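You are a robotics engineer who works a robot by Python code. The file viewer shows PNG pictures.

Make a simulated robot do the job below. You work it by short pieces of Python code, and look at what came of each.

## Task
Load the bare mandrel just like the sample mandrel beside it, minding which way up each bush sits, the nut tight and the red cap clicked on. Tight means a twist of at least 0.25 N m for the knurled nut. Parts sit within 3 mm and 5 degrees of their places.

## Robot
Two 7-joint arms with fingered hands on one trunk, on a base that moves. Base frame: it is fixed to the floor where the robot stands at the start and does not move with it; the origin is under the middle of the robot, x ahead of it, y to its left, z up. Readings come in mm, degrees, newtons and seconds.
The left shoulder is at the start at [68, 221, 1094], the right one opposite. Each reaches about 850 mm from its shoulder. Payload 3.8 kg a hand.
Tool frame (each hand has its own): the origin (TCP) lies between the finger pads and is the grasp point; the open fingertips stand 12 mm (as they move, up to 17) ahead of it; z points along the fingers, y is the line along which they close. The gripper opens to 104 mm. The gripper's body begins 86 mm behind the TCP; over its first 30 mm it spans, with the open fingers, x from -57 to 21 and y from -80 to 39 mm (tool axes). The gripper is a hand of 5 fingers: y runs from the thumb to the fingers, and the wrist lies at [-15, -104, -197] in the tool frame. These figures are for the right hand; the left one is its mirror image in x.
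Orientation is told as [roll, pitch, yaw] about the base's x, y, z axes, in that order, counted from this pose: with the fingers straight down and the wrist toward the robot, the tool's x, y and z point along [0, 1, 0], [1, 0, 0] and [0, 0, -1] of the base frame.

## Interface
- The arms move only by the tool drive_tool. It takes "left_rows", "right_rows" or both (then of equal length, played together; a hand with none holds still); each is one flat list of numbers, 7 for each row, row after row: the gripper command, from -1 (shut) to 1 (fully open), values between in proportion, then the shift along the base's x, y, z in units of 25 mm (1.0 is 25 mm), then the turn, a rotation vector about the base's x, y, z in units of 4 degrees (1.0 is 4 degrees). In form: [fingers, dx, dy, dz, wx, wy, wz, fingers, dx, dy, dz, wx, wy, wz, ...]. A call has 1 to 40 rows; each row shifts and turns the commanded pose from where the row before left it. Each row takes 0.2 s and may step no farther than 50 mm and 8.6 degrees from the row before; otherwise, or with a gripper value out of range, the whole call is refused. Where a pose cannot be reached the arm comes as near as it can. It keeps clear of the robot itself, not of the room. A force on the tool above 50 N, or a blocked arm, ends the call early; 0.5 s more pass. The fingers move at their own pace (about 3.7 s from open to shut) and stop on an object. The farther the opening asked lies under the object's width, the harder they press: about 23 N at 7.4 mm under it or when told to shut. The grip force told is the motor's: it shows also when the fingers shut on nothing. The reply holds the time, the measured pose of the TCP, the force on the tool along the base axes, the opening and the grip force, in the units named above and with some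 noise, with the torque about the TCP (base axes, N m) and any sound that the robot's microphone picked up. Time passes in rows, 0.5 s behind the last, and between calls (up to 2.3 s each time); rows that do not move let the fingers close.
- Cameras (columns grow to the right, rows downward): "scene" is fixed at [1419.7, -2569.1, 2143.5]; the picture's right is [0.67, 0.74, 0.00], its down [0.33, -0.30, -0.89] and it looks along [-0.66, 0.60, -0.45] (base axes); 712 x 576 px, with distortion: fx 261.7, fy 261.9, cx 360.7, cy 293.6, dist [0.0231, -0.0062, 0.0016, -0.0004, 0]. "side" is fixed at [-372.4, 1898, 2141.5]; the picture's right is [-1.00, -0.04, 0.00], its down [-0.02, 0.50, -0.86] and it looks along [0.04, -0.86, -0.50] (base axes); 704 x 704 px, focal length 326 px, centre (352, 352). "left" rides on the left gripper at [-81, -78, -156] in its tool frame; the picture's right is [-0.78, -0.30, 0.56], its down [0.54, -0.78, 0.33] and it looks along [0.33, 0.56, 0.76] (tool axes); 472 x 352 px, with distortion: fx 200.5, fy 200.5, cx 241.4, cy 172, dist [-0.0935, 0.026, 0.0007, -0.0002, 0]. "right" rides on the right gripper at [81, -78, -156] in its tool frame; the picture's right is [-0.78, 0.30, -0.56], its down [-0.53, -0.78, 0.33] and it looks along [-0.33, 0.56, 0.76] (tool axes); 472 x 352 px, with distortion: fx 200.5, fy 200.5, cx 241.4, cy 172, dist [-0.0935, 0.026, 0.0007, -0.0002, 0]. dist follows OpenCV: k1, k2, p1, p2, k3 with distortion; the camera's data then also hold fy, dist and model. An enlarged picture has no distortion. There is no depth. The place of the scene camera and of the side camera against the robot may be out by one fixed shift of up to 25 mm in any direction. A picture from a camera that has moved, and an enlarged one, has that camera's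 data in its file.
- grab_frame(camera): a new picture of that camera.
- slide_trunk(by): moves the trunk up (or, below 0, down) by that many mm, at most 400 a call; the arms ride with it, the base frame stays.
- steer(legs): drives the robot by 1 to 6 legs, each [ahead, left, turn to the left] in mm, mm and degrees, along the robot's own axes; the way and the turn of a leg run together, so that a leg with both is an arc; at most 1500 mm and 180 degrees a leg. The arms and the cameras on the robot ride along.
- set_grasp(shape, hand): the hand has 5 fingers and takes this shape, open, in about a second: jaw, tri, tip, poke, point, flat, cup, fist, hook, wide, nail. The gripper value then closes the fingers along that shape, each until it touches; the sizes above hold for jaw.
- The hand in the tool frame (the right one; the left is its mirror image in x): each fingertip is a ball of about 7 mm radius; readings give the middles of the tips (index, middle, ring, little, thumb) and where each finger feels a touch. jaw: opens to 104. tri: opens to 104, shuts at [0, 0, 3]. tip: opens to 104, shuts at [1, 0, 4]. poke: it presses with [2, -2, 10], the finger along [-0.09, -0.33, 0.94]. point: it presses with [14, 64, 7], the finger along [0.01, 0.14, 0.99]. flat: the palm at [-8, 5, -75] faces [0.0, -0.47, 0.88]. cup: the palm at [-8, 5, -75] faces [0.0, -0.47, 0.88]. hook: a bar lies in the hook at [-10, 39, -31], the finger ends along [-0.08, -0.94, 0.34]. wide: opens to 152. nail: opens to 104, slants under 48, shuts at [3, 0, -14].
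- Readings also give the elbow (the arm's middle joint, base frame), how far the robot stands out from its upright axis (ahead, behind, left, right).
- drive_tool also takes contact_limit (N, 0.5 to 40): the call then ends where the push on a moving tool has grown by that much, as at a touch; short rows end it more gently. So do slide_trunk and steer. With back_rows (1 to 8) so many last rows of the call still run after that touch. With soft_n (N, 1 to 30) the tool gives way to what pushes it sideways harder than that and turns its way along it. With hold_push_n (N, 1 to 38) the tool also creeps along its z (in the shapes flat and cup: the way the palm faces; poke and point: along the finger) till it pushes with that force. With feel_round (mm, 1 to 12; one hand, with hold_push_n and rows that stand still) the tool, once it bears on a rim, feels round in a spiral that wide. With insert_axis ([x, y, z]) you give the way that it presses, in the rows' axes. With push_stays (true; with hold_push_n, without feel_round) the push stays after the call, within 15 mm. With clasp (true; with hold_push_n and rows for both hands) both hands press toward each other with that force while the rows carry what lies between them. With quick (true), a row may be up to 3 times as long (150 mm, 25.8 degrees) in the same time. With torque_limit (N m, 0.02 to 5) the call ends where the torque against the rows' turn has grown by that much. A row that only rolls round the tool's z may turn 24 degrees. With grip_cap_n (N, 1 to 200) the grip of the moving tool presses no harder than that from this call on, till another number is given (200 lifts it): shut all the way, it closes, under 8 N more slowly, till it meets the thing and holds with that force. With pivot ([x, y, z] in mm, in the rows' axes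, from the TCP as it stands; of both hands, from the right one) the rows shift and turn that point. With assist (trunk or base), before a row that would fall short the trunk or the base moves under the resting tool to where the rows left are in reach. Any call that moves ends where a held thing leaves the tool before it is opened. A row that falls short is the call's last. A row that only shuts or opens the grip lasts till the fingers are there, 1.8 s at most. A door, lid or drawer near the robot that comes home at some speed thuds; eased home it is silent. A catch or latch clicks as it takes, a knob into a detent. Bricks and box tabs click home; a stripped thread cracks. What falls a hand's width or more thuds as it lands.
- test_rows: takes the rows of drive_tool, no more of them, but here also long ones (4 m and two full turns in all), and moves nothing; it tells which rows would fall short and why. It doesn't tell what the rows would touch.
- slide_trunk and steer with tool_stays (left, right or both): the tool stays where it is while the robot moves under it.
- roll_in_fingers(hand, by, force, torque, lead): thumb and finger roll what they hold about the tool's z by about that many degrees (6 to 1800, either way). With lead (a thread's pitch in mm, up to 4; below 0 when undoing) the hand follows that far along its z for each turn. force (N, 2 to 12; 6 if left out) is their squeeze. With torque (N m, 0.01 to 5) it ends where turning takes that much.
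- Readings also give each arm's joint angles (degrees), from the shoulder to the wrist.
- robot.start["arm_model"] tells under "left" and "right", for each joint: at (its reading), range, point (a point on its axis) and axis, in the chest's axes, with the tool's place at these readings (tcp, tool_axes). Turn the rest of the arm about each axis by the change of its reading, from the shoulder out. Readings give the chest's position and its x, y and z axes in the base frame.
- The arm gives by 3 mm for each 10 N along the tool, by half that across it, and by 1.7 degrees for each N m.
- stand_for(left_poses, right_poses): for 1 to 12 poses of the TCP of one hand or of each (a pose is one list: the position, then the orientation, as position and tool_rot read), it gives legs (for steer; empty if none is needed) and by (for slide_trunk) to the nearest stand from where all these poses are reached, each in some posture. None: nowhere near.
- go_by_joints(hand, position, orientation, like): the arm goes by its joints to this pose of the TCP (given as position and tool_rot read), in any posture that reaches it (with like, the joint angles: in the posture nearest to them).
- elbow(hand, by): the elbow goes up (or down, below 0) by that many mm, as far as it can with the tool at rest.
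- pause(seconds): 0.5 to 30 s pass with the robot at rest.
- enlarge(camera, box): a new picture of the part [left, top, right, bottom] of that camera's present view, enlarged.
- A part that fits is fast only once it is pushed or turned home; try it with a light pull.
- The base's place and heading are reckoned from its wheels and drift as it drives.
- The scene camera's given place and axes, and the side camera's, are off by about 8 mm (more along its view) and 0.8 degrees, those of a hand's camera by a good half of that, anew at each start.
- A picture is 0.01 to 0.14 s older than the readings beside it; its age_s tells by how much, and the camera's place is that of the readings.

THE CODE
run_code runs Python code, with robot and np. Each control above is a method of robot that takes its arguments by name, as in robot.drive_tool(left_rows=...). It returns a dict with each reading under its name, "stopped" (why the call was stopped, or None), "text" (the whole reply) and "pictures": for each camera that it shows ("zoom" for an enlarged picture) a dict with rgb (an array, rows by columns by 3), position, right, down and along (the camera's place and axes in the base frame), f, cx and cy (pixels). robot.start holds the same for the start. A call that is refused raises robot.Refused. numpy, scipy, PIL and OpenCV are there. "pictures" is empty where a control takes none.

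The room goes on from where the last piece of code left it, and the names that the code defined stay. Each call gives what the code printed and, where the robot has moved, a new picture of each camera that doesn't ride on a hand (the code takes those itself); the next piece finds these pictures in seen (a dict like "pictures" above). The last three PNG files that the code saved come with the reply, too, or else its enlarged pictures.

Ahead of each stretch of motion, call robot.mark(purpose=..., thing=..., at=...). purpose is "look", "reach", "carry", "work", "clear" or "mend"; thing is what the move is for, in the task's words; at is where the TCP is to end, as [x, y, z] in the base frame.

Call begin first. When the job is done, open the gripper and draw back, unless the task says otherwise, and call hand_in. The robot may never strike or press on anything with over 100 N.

Request:
begin()

```text
The code runs in /workdir/runs/start0.
clock: 0.0
left_position: [403.2, 335.6, 1274.4]
left_tool_rot: [0.0, 0.0, 0.2]
left_wrist_force: [0.1, -0.3, 0.2]
left_moment: [0.01, -0.01, -0.02]
left_gripper_width: 103.7
left_grip_force: 0.0
left_shape: jaw
left_fingertips: [[-5.3, 58.2, 3.4], [10.8, 59.2, 3.1], [27.5, 59.6, -0.2], [43.3, 56.6, -19.2], [0.0, -59.4, 1.9]]
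left_joint angles: [19.4, 121.5, 38.8, 95.5, 117.6, -92.3, 24.1]
left_elbow: [65.7, 457.2, 1262.6]
right_position: [482.5, -66.2, 1229.4]
right_tool_rot: [0.1, 0.1, 0.0]
right_wrist_force: [-0.5, 0.1, 0.2]
right_moment: [-0.01, 0.01, -0.01]
right_gripper_width: 103.3
right_grip_force: 0.0
right_shape: jaw
right_fingertips: [[6.3, 57.7, 3.3], [-11.0, 58.8, 4.1], [-28.5, 58.7, 0.3], [-42.6, 56.8, -19.0], [0.7, -59.0, 2.0]]
right_joint angles: [131.0, 28.3, -67.1, 91.1, -96.8, 109.2, -119.7]
right_elbow: [298.0, -335.4, 1236.6]
trunk travel left (down, up): [-177.0, 279.0]
robot x, y, heading: [1.4, -0.8, -0.0]
stands out: [559.0, 316.0, 536.0, 411.0]
chest position: [29.5, -0.0, 1102.5]
chest axes: [[0.9792, 0.0, -0.2028], [0.0, 1.0, -0.0001], [0.2028, 0.0001, 0.9792]]
at 0 s; pictures: scene, side
```

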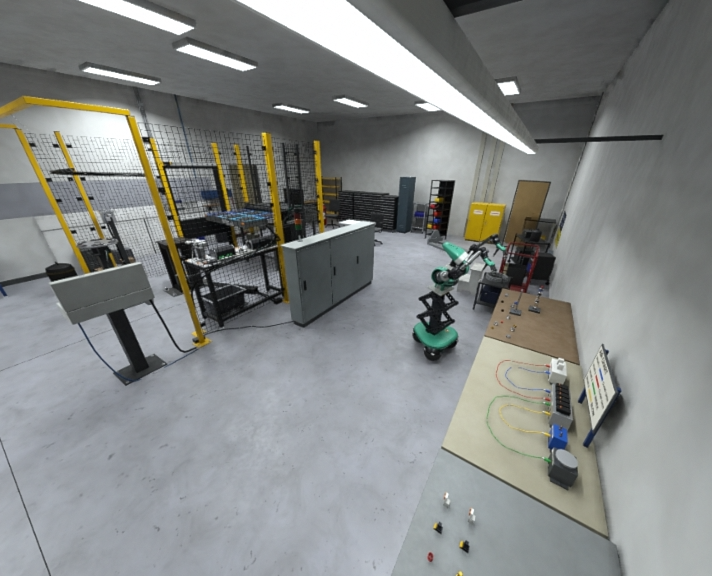

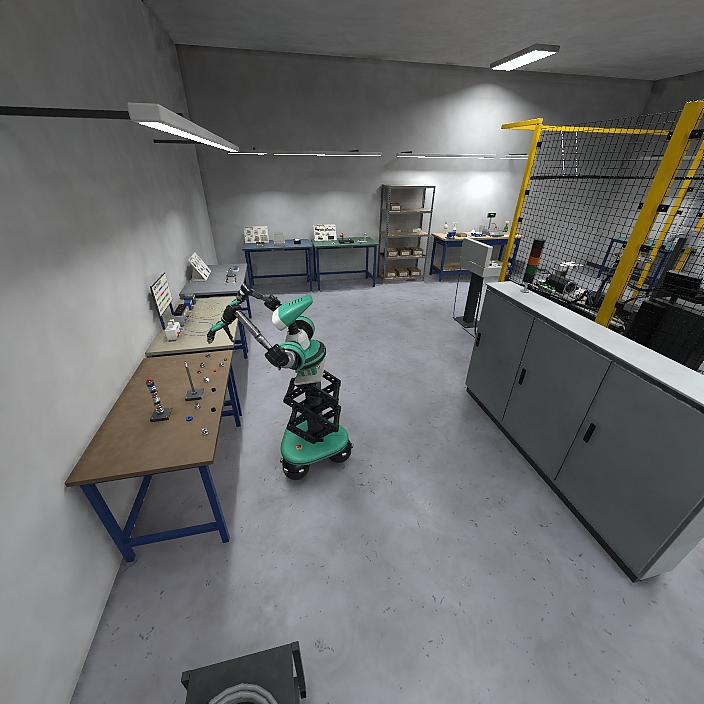

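```python
from PIL import Image
import cv2, json
def save(p,name,scale=1):
    im=Image.fromarray(np.asarray(p['rgb']).astype(np.uint8))
    if scale!=1: im=im.resize((int(im.width*scale),int(im.height*scale)),Image.LANCZOS)
    im.save(name)
def meta(p): return {k:(v if k!='rgb' else v.shape) for k,v in p.items()}
r=robot.enlarge(camera='side',box=[130,340,240,450]); zs=r['pictures']['zoom']; print(meta(zs)); save(zs,'a.png')
r=robot.grab_frame(camera='left'); L0=r['pictures']['left']; print(meta(L0)); save(L0,'b.png',2)
r=robot.grab_frame(camera='right'); R0=r['pictures']['right']; print(meta(R0)); save(R0,'c.png',2)
print(r['text'])
print(robot.start.keys())
print(robot.start['arm_model'])
```

```text
{'position': array([-372.4, 1898. , 2141.5]), 'right': array([-0.9991, -0.0418,  0.    ]), 'down': array([-0.021 ,  0.5013, -0.865 ]), 'along': array([ 0.0362, -0.8643, -0.5017]), 'f': 2089.9, 'cx': 1420.8, 'cy': 76.8, 'age_s': 0.086, 'rgb': (704, 704, 3)}
{'position': array([ 325.9,  254.2, 1428.9]), 'right': array([-0.2962, -0.7767, -0.5558]), 'down': array([-0.777 ,  0.5344, -0.3327]), 'along': array([ 0.5554,  0.3333, -0.7619]), 'f': 200.5, 'cx': 241.4, 'cy': 172.0, 'fy': 200.5, 'dist': array([-0.0935,  0.026 ,  0.0007, -0.0002,  0.    ]), 'model': 'radial', 'age_s': 0.086, 'rgb': (352, 472, 3)}
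{'position': array([ 405.6,   15.4, 1386.5]), 'right': array([ 0.2955, -0.7763,  0.5567]), 'down': array([-0.7773, -0.5342, -0.3324]), 'along': array([ 0.5554, -0.3345, -0.7613]), 'f': 200.5, 'cx': 241.4, 'cy': 172.0, 'fy': 200.5, 'dist': array([-0.0935,  0.026 ,  0.0007, -0.0002,  0.    ]), 'model': 'radial', 'age_s': 0.09, 'rgb': (352, 472, 3)}
taken
dict_keys(['stopped', 'text', 'clock', 'left_position', 'left_tool_rot', 'left_wrist_force', 'left_moment', 'left_gripper_width', 'left_grip_force', 'left_shape', 'left_fingertips', 'left_joint angles', 'left_elbow', 'right_position', 'right_tool_rot', 'right_wrist_force', 'right_moment', 'right_gripper_width', 'right_grip_force', 'right_shape', 'right_fingertips', 'right_joint angles', 'right_elbow', 'trunk travel left (down, up)', 'robot x, y, heading', 'stands out', 'chest position', 'chest axes', 'pictures', 'arm_model'])
{'left': {'at': [19.45, 121.54, 38.77, 95.51, 117.55, -92.33, 24.14], 'range': [[-66.0, 170.0], [-23.0, 147.0], [-147.0, 147.0], [2.0, 144.0], [-164.0, 164.0], [-115.0, 115.0], [-172.0, 172.0]], 'point': [[39.7, 152.0, 0.2], [39.7, 221.0, 0.2], [24.4, 295.7, 43.4], [5.3, 460.2, 166.8], [61.7, 441.6, 258.3], [189.1, 350.6, 417.1], [230.5, 350.6, 380.8]], 'axis': [[0.0, -1.0, -0.0001], [0.9429, 0.0, 0.3332], [0.1743, -0.8523, -0.4932], [0.8118, 0.4079, -0.4178], [-0.5714, 0.4079, -0.7121], [-0.2692, -0.9129, -0.3069], [-0.7513, -0.0003, 0.6599]], 'slides': [False, False, False, False, False, False, False], 'tcp': [331.4, 335.6, 245.1], 'tool_axes': [[-0.0009, 1.0, -0.0004], [0.9792, 0.0009, 0.2029], [0.2029, -0.0003, -0.9792]]}, 'right': {'at': [130.96, 28.32, -67.09, 91.09, -96.76, 109.23, -119.7], 'range': [[-66.0, 170.0], [-23.0, 147.0], [-147.0, 147.0], [2.0, 144.0], [-164.0, 164.0], [-115.0, 115.0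], [-172.0, 172.0]], 'point': [[39.7, -152.2, 0.2], [39.7, -221.2, 0.2], [97.9, -262.7, 50.8], [236.0, -335.7, 185.9], [262.2, -263.3, 263.1], [276.0, -80.5, 390.1], [317.3, -80.5, 353.8]], 'axis': [[0.0, -1.0, -0.0001], [0.6557, 0.0001, -0.755], [0.6646, -0.4745, 0.5772], [-0.7434, -0.3428, 0.5743], [0.062, 0.8197, 0.5695], [-0.5738, 0.4961, -0.6516], [0.7507, 0.0004, -0.6607]], 'slides': [False, False, False, False, False, False, False], 'tcp': [418.1, -65.4, 218.0], 'tool_axes': [[0.0002, 1.0, 0.0008], [0.9794, -0.0004, 0.2019], [0.2019, 0.0007, -0.9794]]}}
at 0 s; pictures: a.png, b.png, c.png
```

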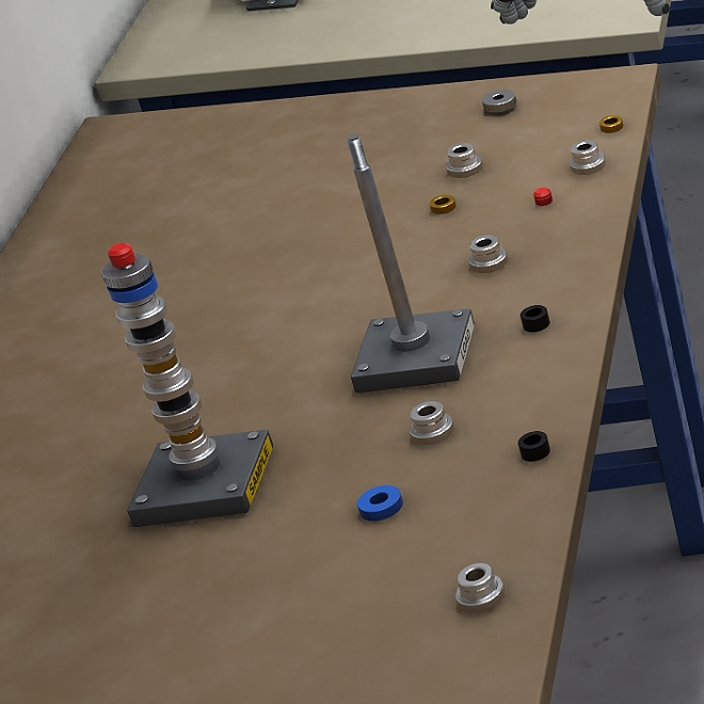

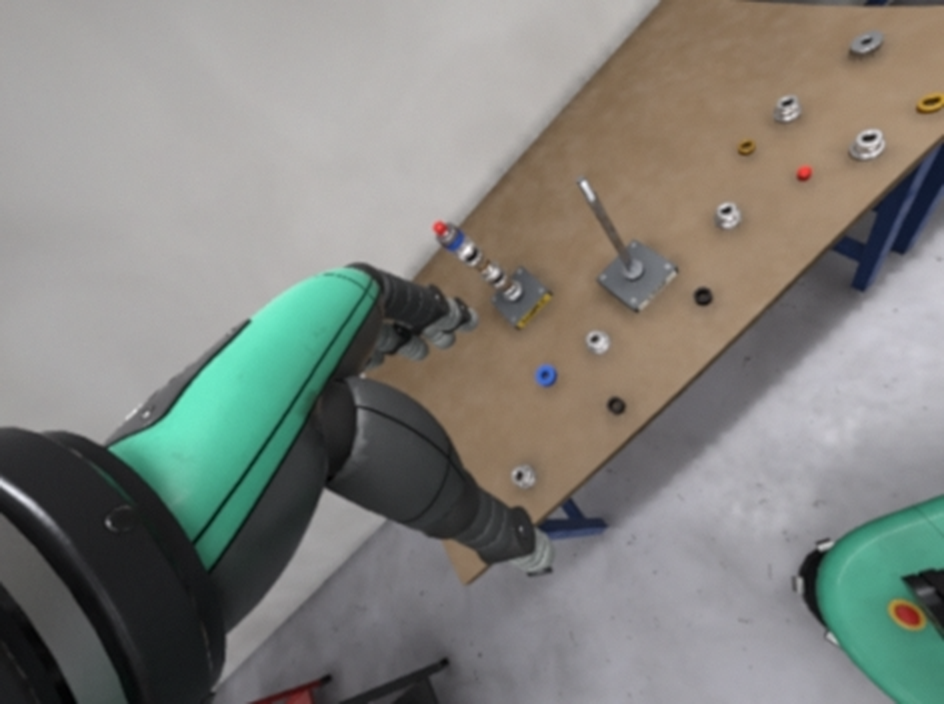

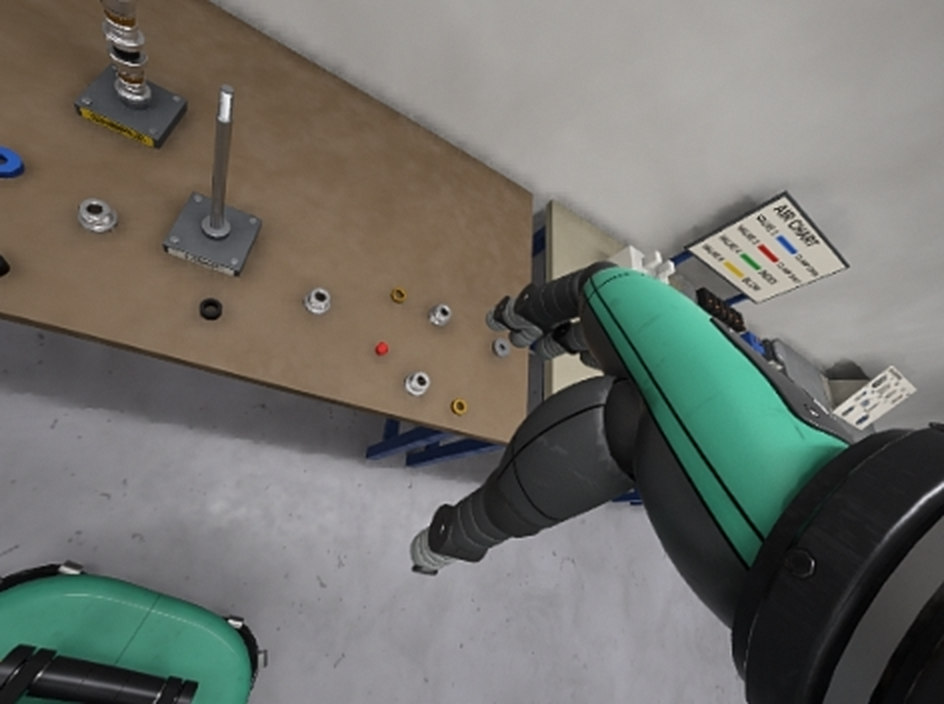

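```python
r=robot.enlarge(camera='side',box=[135,373,185,423]); z1=r['pictures']['zoom']; print(meta(z1)); save(z1,'a.png',1.3)
r=robot.enlarge(camera='left',box=[208,100,288,170]); z2=r['pictures']['zoom']; print(meta(z2)); save(z2,'b.png',2)
r=robot.enlarge(camera='scene',box=[488,275,558,345]); z3=r['pictures']['zoom']; print(meta(z3)); save(z3,'c.png',1.5)
```

```text
{'position': array([-372.4, 1898. , 2141.5]), 'right': array([-0.9991, -0.0418,  0.    ]), 'down': array([-0.021 ,  0.5013, -0.865 ]), 'along': array([ 0.0362, -0.8643, -0.5017]), 'f': 4597.7, 'cx': 3055.4, 'cy': -295.7, 'age_s': 0.086, 'rgb': (704, 704, 3)}
{'position': array([ 325.9,  254.2, 1428.9]), 'right': array([-0.2962, -0.7767, -0.5558]), 'down': array([-0.777 ,  0.5344, -0.3327]), 'along': array([ 0.5554,  0.3333, -0.7619]), 'f': 985.5, 'cx': 202.7, 'cy': 360.4, 'age_s': 0.086, 'rgb': (351, 472, 3)}
{'position': array([ 1419.7, -2569.1,  2143.5]), 'right': array([0.6697, 0.7426, 0.    ]), 'down': array([ 0.3315, -0.2989, -0.8949]), 'along': array([-0.6646,  0.5993, -0.4464]), 'f': 2172.2, 'cx': -980.2, 'cy': 154.2, 'age_s': 0.088, 'rgb': (577, 712, 3)}
at 0 s; pictures: a.png, b.png, c.png
```

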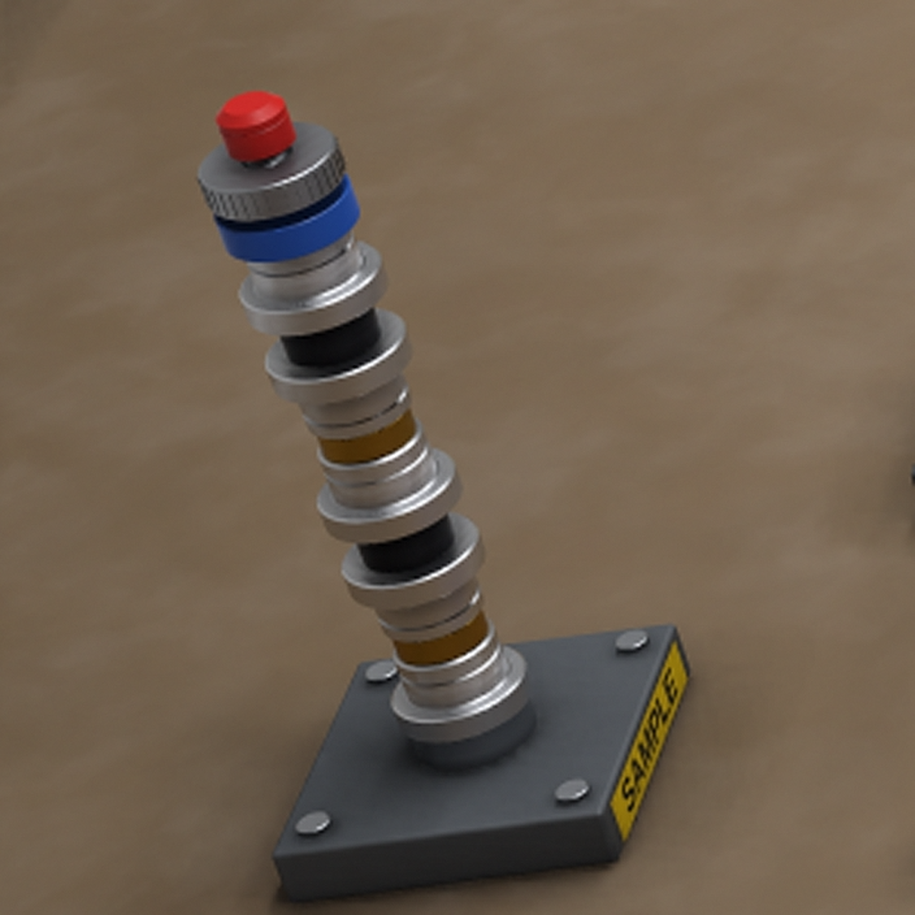

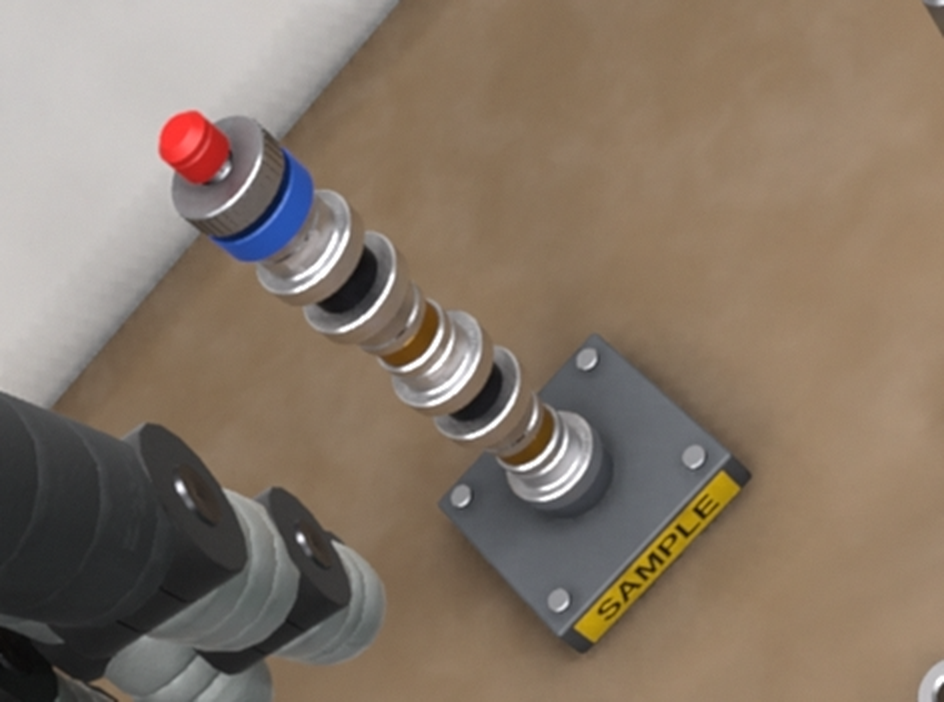

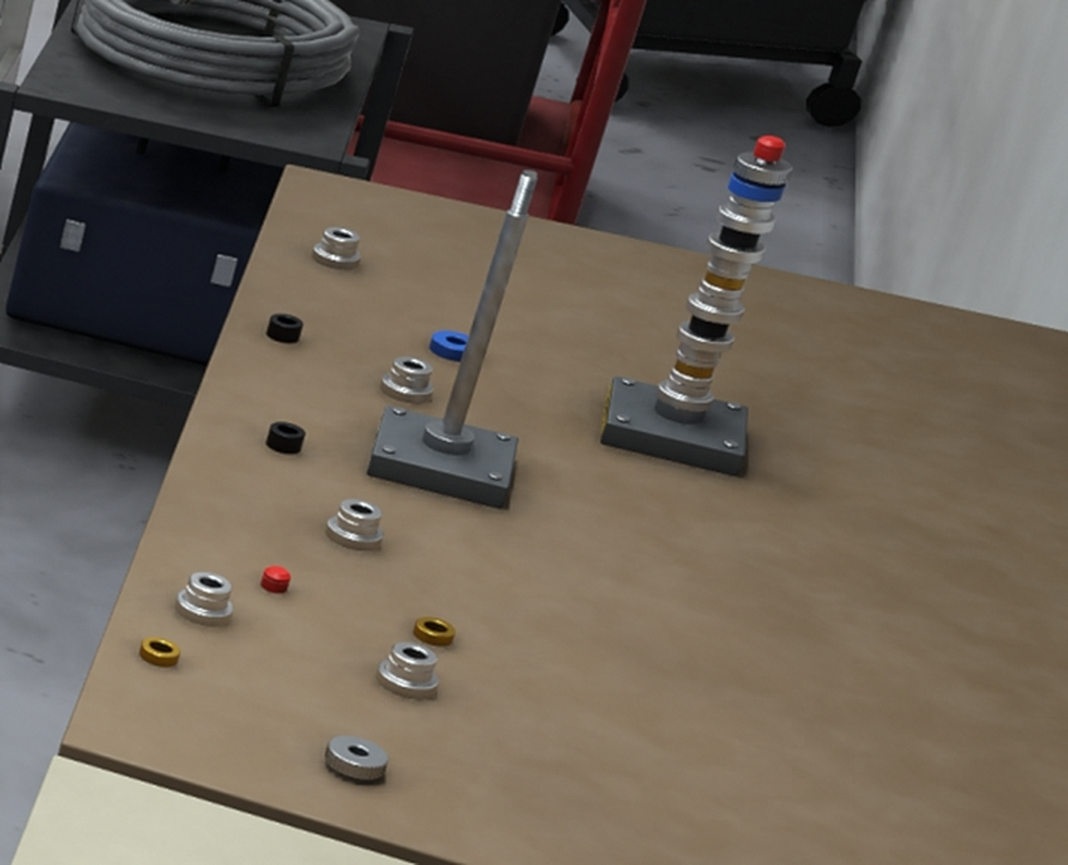

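```python
r=robot.enlarge(camera='scene',box=[523,285,553,315]); z4=r['pictures']['zoom']; print(meta(z4)); save(z4,'a.png',1.6)
r=robot.enlarge(camera='right',box=[30,0,130,75]); z5=r['pictures']['zoom']; print(meta(z5)); save(z5,'b.png',2)
r=robot.enlarge(camera='right',box=[180,140,270,210]); z6=r['pictures']['zoom']; print(meta(z6)); save(z6,'c.png',2)
```

```text
{'position': array([ 1419.7, -2569.1,  2143.5]), 'right': array([0.6697, 0.7426, 0.    ]), 'down': array([ 0.3315, -0.2989, -0.8949]), 'along': array([-0.6646,  0.5993, -0.4464]), 'f': 4098.2, 'cx': -2397.8, 'cy': 192.3, 'age_s': 0.088, 'rgb': (577, 712, 3)}
{'position': array([ 405.6,   15.4, 1386.5]), 'right': array([ 0.2955, -0.7763,  0.5567]), 'down': array([-0.7773, -0.5342, -0.3324]), 'along': array([ 0.5554, -0.3345, -0.7613]), 'f': 815.8, 'cx': 943.3, 'cy': 765.2, 'age_s': 0.09, 'rgb': (351, 472, 3)}
{'position': array([ 405.6,   15.4, 1386.5]), 'right': array([ 0.2955, -0.7763,  0.5567]), 'down': array([-0.7773, -0.5342, -0.3324]), 'along': array([ 0.5554, -0.3345, -0.7613]), 'f': 993.0, 'cx': 318.6, 'cy': 160.4, 'age_s': 0.09, 'rgb': (351, 472, 3)}
at 0 s; pictures: a.png, b.png, c.png
```

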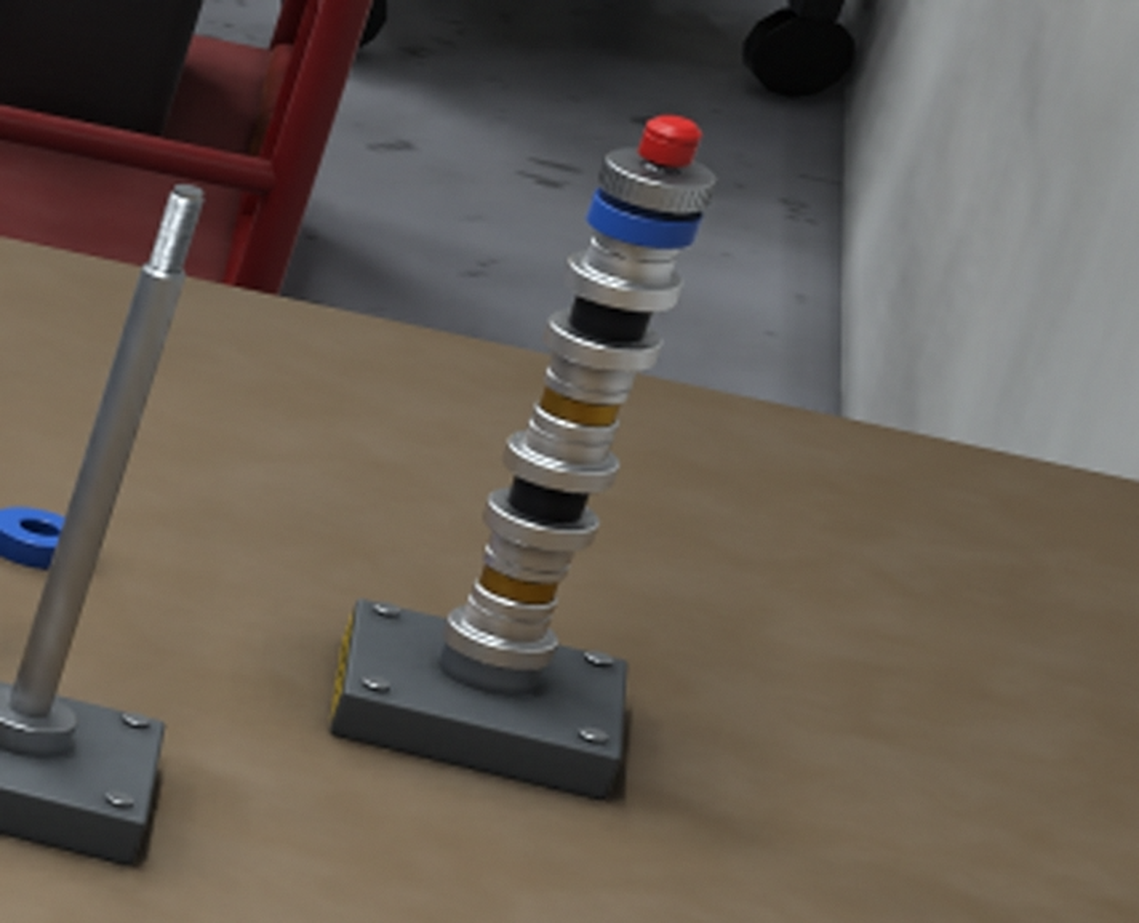

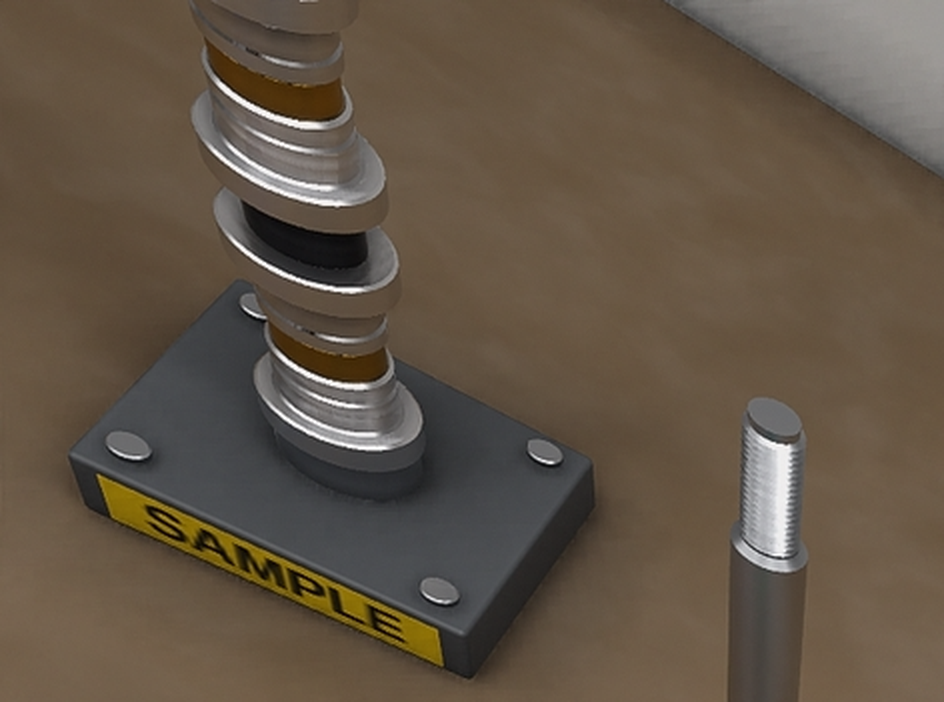

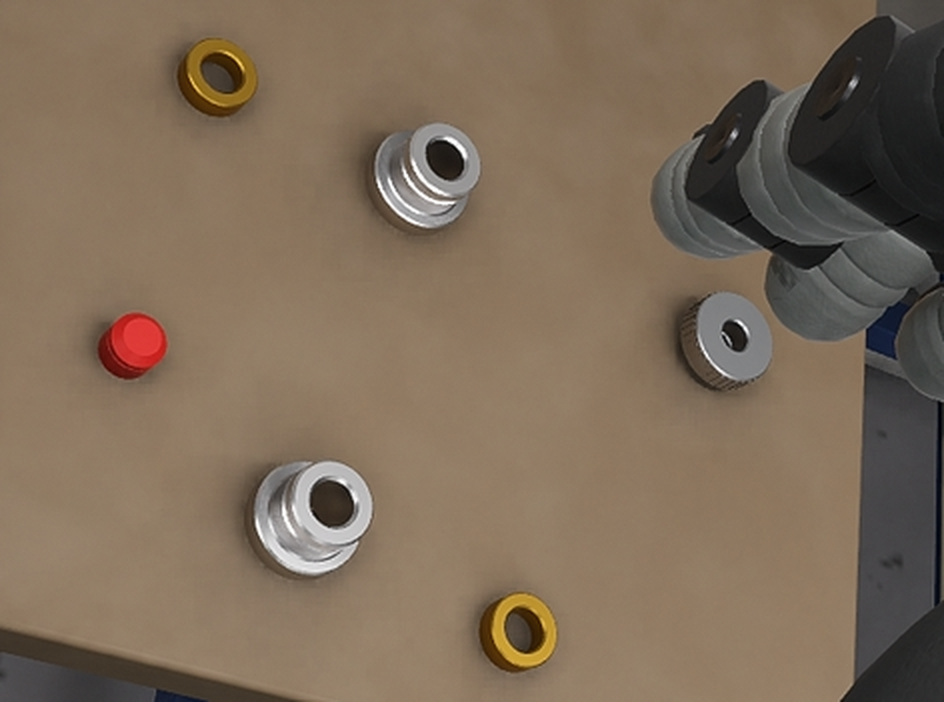

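```python
from scipy.spatial.transform import Rotation as Rot
from scipy.optimize import least_squares
np.set_printoptions(precision=2,suppress=True,linewidth=160)
def camR(p):
    M=np.array([p['right'],p['down'],p['along']],float)
    u,s,vt=np.linalg.svd(M); return u@vt
def proj(p,X,corr=None):
    X=np.atleast_2d(X); Rm=camR(p); c=np.array(p['position'],float)
    Y=(X-c)@Rm.T
    if corr is not None:
        Y=Rot.from_rotvec(np.radians(corr[3:6])).apply(Y-corr[:3])
    x=Y[:,0]/Y[:,2]; y=Y[:,1]/Y[:,2]
    if 'dist' in p:
        k1,k2,p1,p2,k3=p['dist']; r2=x*x+y*y; k=1+k1*r2+k2*r2*r2+k3*r2**3
        x,y=x*k+2*p1*x*y+p2*(r2+2*x*x), y*k+p1*(r2+2*y*y)+2*p2*x*y
    return np.c_[p['f']*x+p['cx'],p.get('fy',p['f'])*y+p['cy']]
def ray(p,uv,corr=None):
    uv=np.array(uv,float)
    K=np.array([[p['f'],0,p['cx']],[0,p.get('fy',p['f']),p['cy']],[0,0,1]])
    xy=cv2.undistortPoints(uv.reshape(-1,1,2),K,np.array(p.get('dist',np.zeros(5)),float)).reshape(2)
    d=np.r_[xy,1]; Rm=camR(p); c=np.array(p['position'],float)
    if corr is not None:
        d=Rot.from_rotvec(np.radians(corr[3:6])).inv().apply(d); c=c+corr[:3]@Rm
    d=d@Rm; return c,d/np.linalg.norm(d)
def tri(rays):
    A=np.zeros((3,3));b=np.zeros(3)
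    for c,d in rays:
        M=np.eye(3)-np.outer(d,d);A+=M;b+=M@c
    return np.linalg.solve(A,b)
obs={'side':(zs,1,dict(nut=(498,96.5),brA=(611,121),b1=(587,149),b2=(461,150),brB=(442,201),cap=(543,192),b3=(485,243),kA=(534,313),b4=(428,410),kB=(533,440),blue=(379,498),b5=(477,573),top=(353.5,139),scap=(120,248))),
'left':(L0,2,dict(nut=(866,42),brA=(932,101),b1=(869,137),b2=(788,102),brB=(746,146),cap=(804,171),b3=(727,209),kA=(703,295),b4=(595,340),kB=(615,405),blue=(545,375),b5=(519,475),top=(581,181),scap=(438,227))),
'right':(R0,2,dict(nut=(502,347),brA=(460,406),b1=(421,381),b2=(444,312),brB=(399,295),cap=(383,348),b3=(319,296),kA=(210,307),b4=(95,208),top=(227,89))),
'scene':(z3,1.5,dict(nut=(358,751),brA=(160,647),b1=(209,581),b2=(414,654),brB=(435,626),cap=(277,572),b3=(361,509),kA=(286,430),b4=(413,365),kB=(285,321),blue=(452,340),b5=(341,234),top=(529,173),scap=(771,140)))}
names=list(obs['side'][2]); cams=list(obs)
P0={n:tri([ray(p,np.array(o[n])/s) for p,s,o in obs.values() if n in o]) for n in names}
sig={'side':[15,15,15,.6,.6,.6],'scene':[15,15,15,.6,.6,.6],'left':[3,3,4,.3,.3,.3],'right':[3,3,4,.3,.3,.3]}
def res(x):
    out=[]
    for i,c in enumerate(cams):
        co=x[6*i:6*i+6]; p,s,o=obs[c]; out+=list(co/sig[c])
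        for n in o:
            j=names.index(n); out+=list((proj(p,x[24+3*j:27+3*j],co)[0]-np.array(o[n])/s)*s/1.0)
    return np.array(out)
S=least_squares(res,np.r_[np.zeros(24),np.concatenate([P0[n] for n in names])])
CORR={c:S.x[6*i:6*i+6] for i,c in enumerate(cams)}
P={n:S.x[24+3*j:27+3*j] for j,n in enumerate(names)}
print(S.cost,CORR)
for n in names: print(n,P0[n],P[n])
```

```text
18.04415609834068 {'side': array([  4.9 ,  10.08, -10.93,  -0.23,  -0.27,   0.8 ]), 'left': array([-1.68, -0.08,  0.68, -0.09,  0.15,  0.09]), 'right': array([ 1.63,  1.56,  1.29,  0.06, -0.19,  0.04]), 'scene': array([ 3.21,  3.82, 13.5 , -0.56, -0.09,  0.56])}
nut [ 874.02 -308.79  780.27] [ 857.58 -290.79  795.59]
brA [ 714.83 -270.06  773.35] [ 700.95 -253.2   789.97]
b1 [ 707.96 -177.99  790.99] [ 694.09 -162.85  807.66]
b2 [ 854.76 -163.58  791.62] [ 839.02 -148.95  807.12]
brB [841.85 -76.9  774.33] [826.79 -64.33 789.9 ]
cap [729.9  -97.1  778.14] [716.25 -84.25 794.36]
b3 [740.19  31.06 792.88] [727.16  40.76 807.74]
kA [637.9  143.16 782.25] [626.95 150.52 796.82]
b4 [667.66 324.43 795.41] [657.52 329.33 808.25]
kB [557.21 340.69 780.24] [542.55 354.82 797.46]
blue [670.91 427.06 776.85] [654.38 440.97 793.09]
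b5 [524.47 538.01 794.2 ] [510.03 550.75 809.77]
top [ 740.39  209.38 1040.56] [ 728.64  215.68 1051.1 ]
scap [ 855.25  406.95 1044.58] [ 838.31  420.93 1057.32]
at 0 s; pictures: none, as the robot has not moved
```

```python
FULL={}
def zoom_at(cam,X,half=None,w=None,full=None):
    if full is None: full=robot.grab_frame(camera=cam)['pictures'][cam]
    uv=proj(full,X,CORR[cam])[0]; H,W=full['rgb'].shape[:2]
    if w is None:
        d=(np.array(X)-full['position'])@full['along']; w=2*half*full['f']/d*W/H
    h=w*H/W
    l=np.clip(uv[0]-w/2,0,W-w); t=np.clip(uv[1]-h/2,0,H-h)
    p=robot.enlarge(camera=cam,box=[float(l),float(t),float(l+w),float(t+h)])['pictures']['zoom']; p['cam']=cam
    return p
def sheet(ims,name,cols=3,scale=1):
    ims=[np.asarray(i['rgb'] if isinstance(i,dict) else i).astype(np.uint8) for i in ims]
    H=max(i.shape[0] for i in ims);W=max(i.shape[1] for i in ims); rows=(len(ims)+cols-1)//cols
    o=np.zeros((rows*H,cols*W,3),np.uint8)
    for k,i in enumerate(ims): o[(k//cols)*H:(k//cols)*H+i.shape[0],(k%cols)*W:(k%cols)*W+i.shape[1]]=i
    im=Image.fromarray(o)
    if scale!=1: im=im.resize((int(im.width*scale),int(im.height*scale)),Image.LANCZOS)
    im.save(name)
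Z0={}
for c in cams:
    FULL[c]=robot.grab_frame(camera=c)['pictures'][c]
    for n in obs[c][2]:
        try: Z0[c,n]=zoom_at(c,P[n]-[0,0,8],half=35,full=FULL[c])
        except Exception as e: print(c,n,e)
print({k:(round(v['f'])) for k,v in Z0.items()})
sheet([Z0['right',n] for n in ['nut','brA','b1','b2','brB','cap','b3','kA','top']],'a.png')
sheet([Z0['left',n] for n in ['nut','b4','b5','blue','kB','cap','b3','scap','top']],'b.png')
sheet([Z0['side',n] for n in ['nut','b5','blue','kB','cap','top']],'c.png',scale=0.7)
```

```text
{('side', 'nut'): 5225, ('side', 'brA'): 5225, ('side', 'b1'): 5225, ('side', 'b2'): 5225, ('side', 'brB'): 5225, ('side', 'cap'): 5225, ('side', 'b3'): 5225, ('side', 'kA'): 5225, ('side', 'b4'): 5225, ('side', 'kB'): 5225, ('side', 'blue'): 5225, ('side', 'b5'): 5225, ('side', 'top'): 5225, ('side', 'scap'): 5225, ('left', 'nut'): 2704, ('left', 'brA'): 2405, ('left', 'b1'): 2352, ('left', 'b2'): 2667, ('left', 'brB'): 2842, ('left', 'cap'): 2522, ('left', 'b3'): 2797, ('left', 'kA'): 2842, ('left', 'b4'): 2842, ('left', 'kB'): 2842, ('left', 'blue'): 2842, ('left', 'b5'): 2842, ('left', 'top'): 2354, ('left', 'scap'): 2842, ('right', 'nut'): 2842, ('right', 'brA'): 2842, ('right', 'b1'): 2842, ('right', 'b2'): 2842, ('right', 'brB'): 2842, ('right', 'cap'): 2842, ('right', 'b3'): 2842, ('right', 'kA'): 2374, ('right', 'b4'): 2050, ('right', 'top'): 1579, ('scene', 'nut'): 4098, ('scene', 'brA'): 4098, ('scene', 'b1'): 4098, ('scene', 'b2'): 4098, ('scene', 'brB'): 4098, ('scene', 'cap'): 4098, ('scene', 'b3'): 4098, ('scene', 'kA'): 4098, ('scene', 'b4'): 4098, ('scene', 'kB'): 4098, ('scene', 'blue'): 4098, ('scene', 'b5'): 4098, ('scene', 'top'): 4098, ('scene', 'scap'): 4098}
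at 0 s; pictures: a.png, b.png, c.png
```

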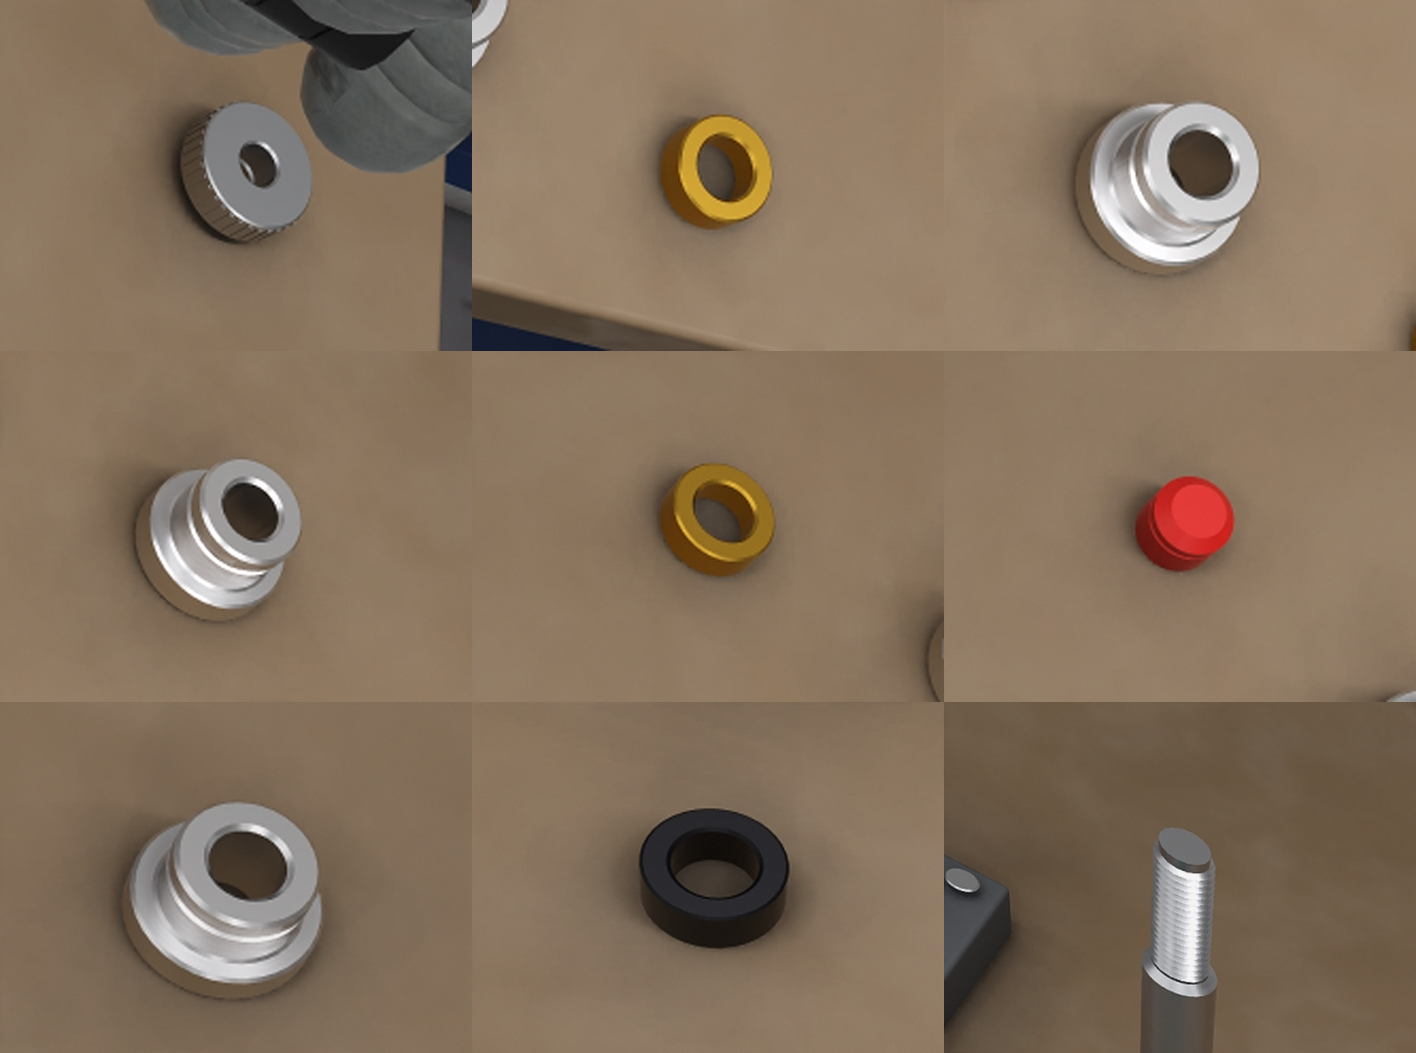

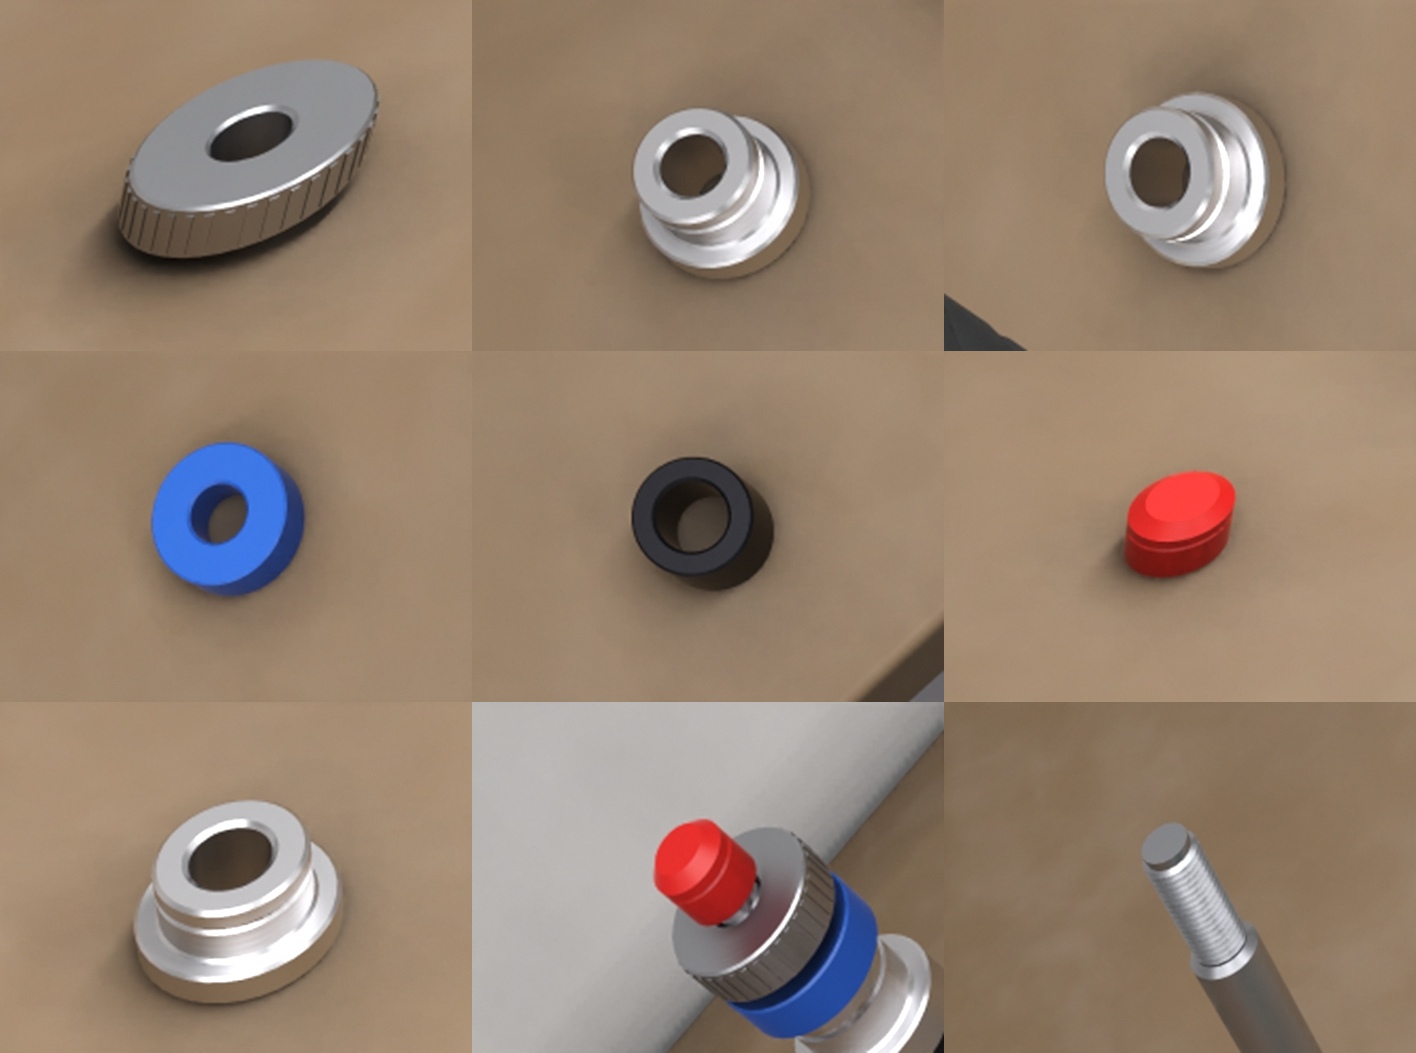

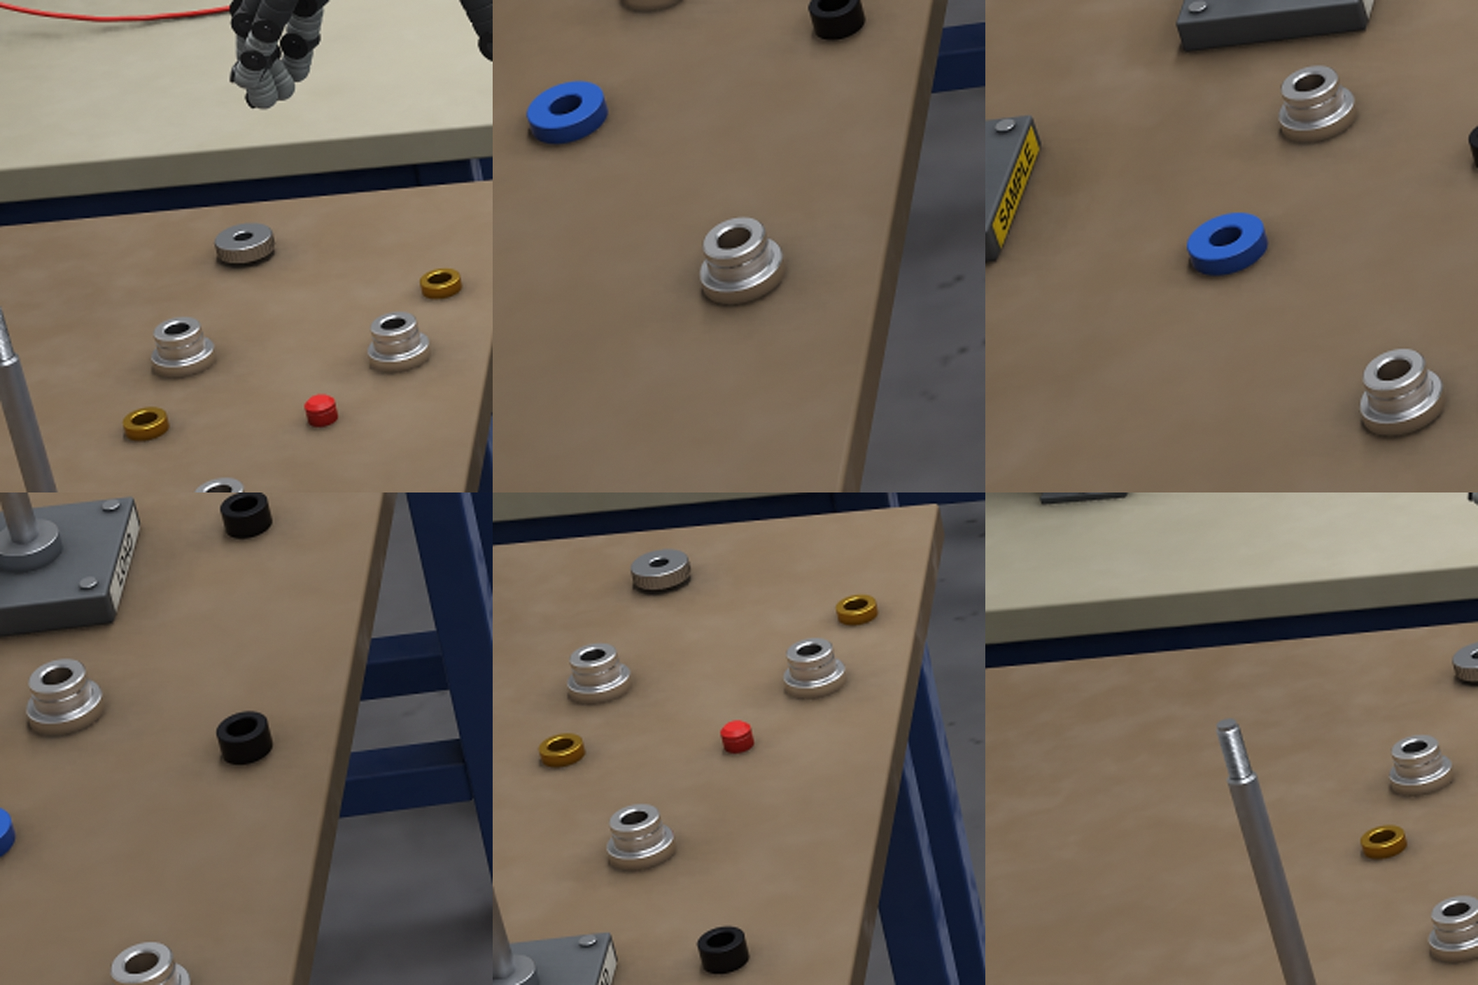

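```python
from scipy.ndimage import map_coordinates, gaussian_filter1d
def basis(n):
    n=np.array(n,float);n/=np.linalg.norm(n); a=np.array([1.,0,0]) if abs(n[0])<0.9 else np.array([0,1.,0])
    a=a-n*(a@n);a/=np.linalg.norm(a);return a,np.cross(n,a),n
def cor(p): return CORR[p['cam']]
def samp(p,X):
    uv=proj(p,X.reshape(-1,3),cor(p)); im=np.asarray(p['rgb'],float)
    return np.stack([map_coordinates(im[...,k],[uv[:,1]-0.5,uv[:,0]-0.5],order=1,mode='nearest') for k in range(3)],-1).reshape(X.shape)
def rect(p,C,half=25,n=(0,0,1),res=9,ax=None,grid=5):
    a,b,n=basis(n)
    if ax is not None: a,b=map(np.array,ax)
    g=(np.arange(int(2*half*res))+.5)/res-half
    X=np.array(C)+g[None,:,None]*a-g[:,None,None]*b
    im=samp(p,X).astype(np.uint8).copy()
    if grid:
        for i in np.arange(-(half//grid)*grid,half+.1,grid):
            for j in np.arange(-(half//grid)*grid,half+.1,grid):
                cv2.circle(im,(int((i+half)*res),int((j+half)*res)),1 if (i or j) else 3,(0,255,0),-1)
    return im
def siderect(p,C,half=25,res=9,n=(0,0,1),grid=5):
    n=np.array(n,float); d=np.array(C)-p['position']; a=np.cross(d,n);a/=np.linalg.norm(a)
    return rect(p,C,half,ax=(a,n),res=res,grid=grid)
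sheet([rect(Z0['right',n],P[n]) for n in ['nut','brA','b1','cap','kA','top']]+[rect(Z0['left',n],P[n]) for n in ['blue','b5','top']],'a.png')
sheet([siderect(Z0['right','top'],P['top']-[0,0,20]),siderect(Z0['left','top'],P['top']-[0,0,20]),siderect(Z0['scene','top'],P['top']-[0,0,20])]+[siderect(Z0['scene',n],P[n]-[0,0,10]) for n in ['nut','brA','b1','cap','kA','b3']],'b.png')
z4['cam']='scene';z1['cam']='side'
sheet([siderect(p,P['scap']-[0,0,140],half=150,res=4,grid=10)[:,400:800] for p in (z4,z1)],'c.png')
```

```text
at 0 s; pictures: a.png, b.png, c.png
```

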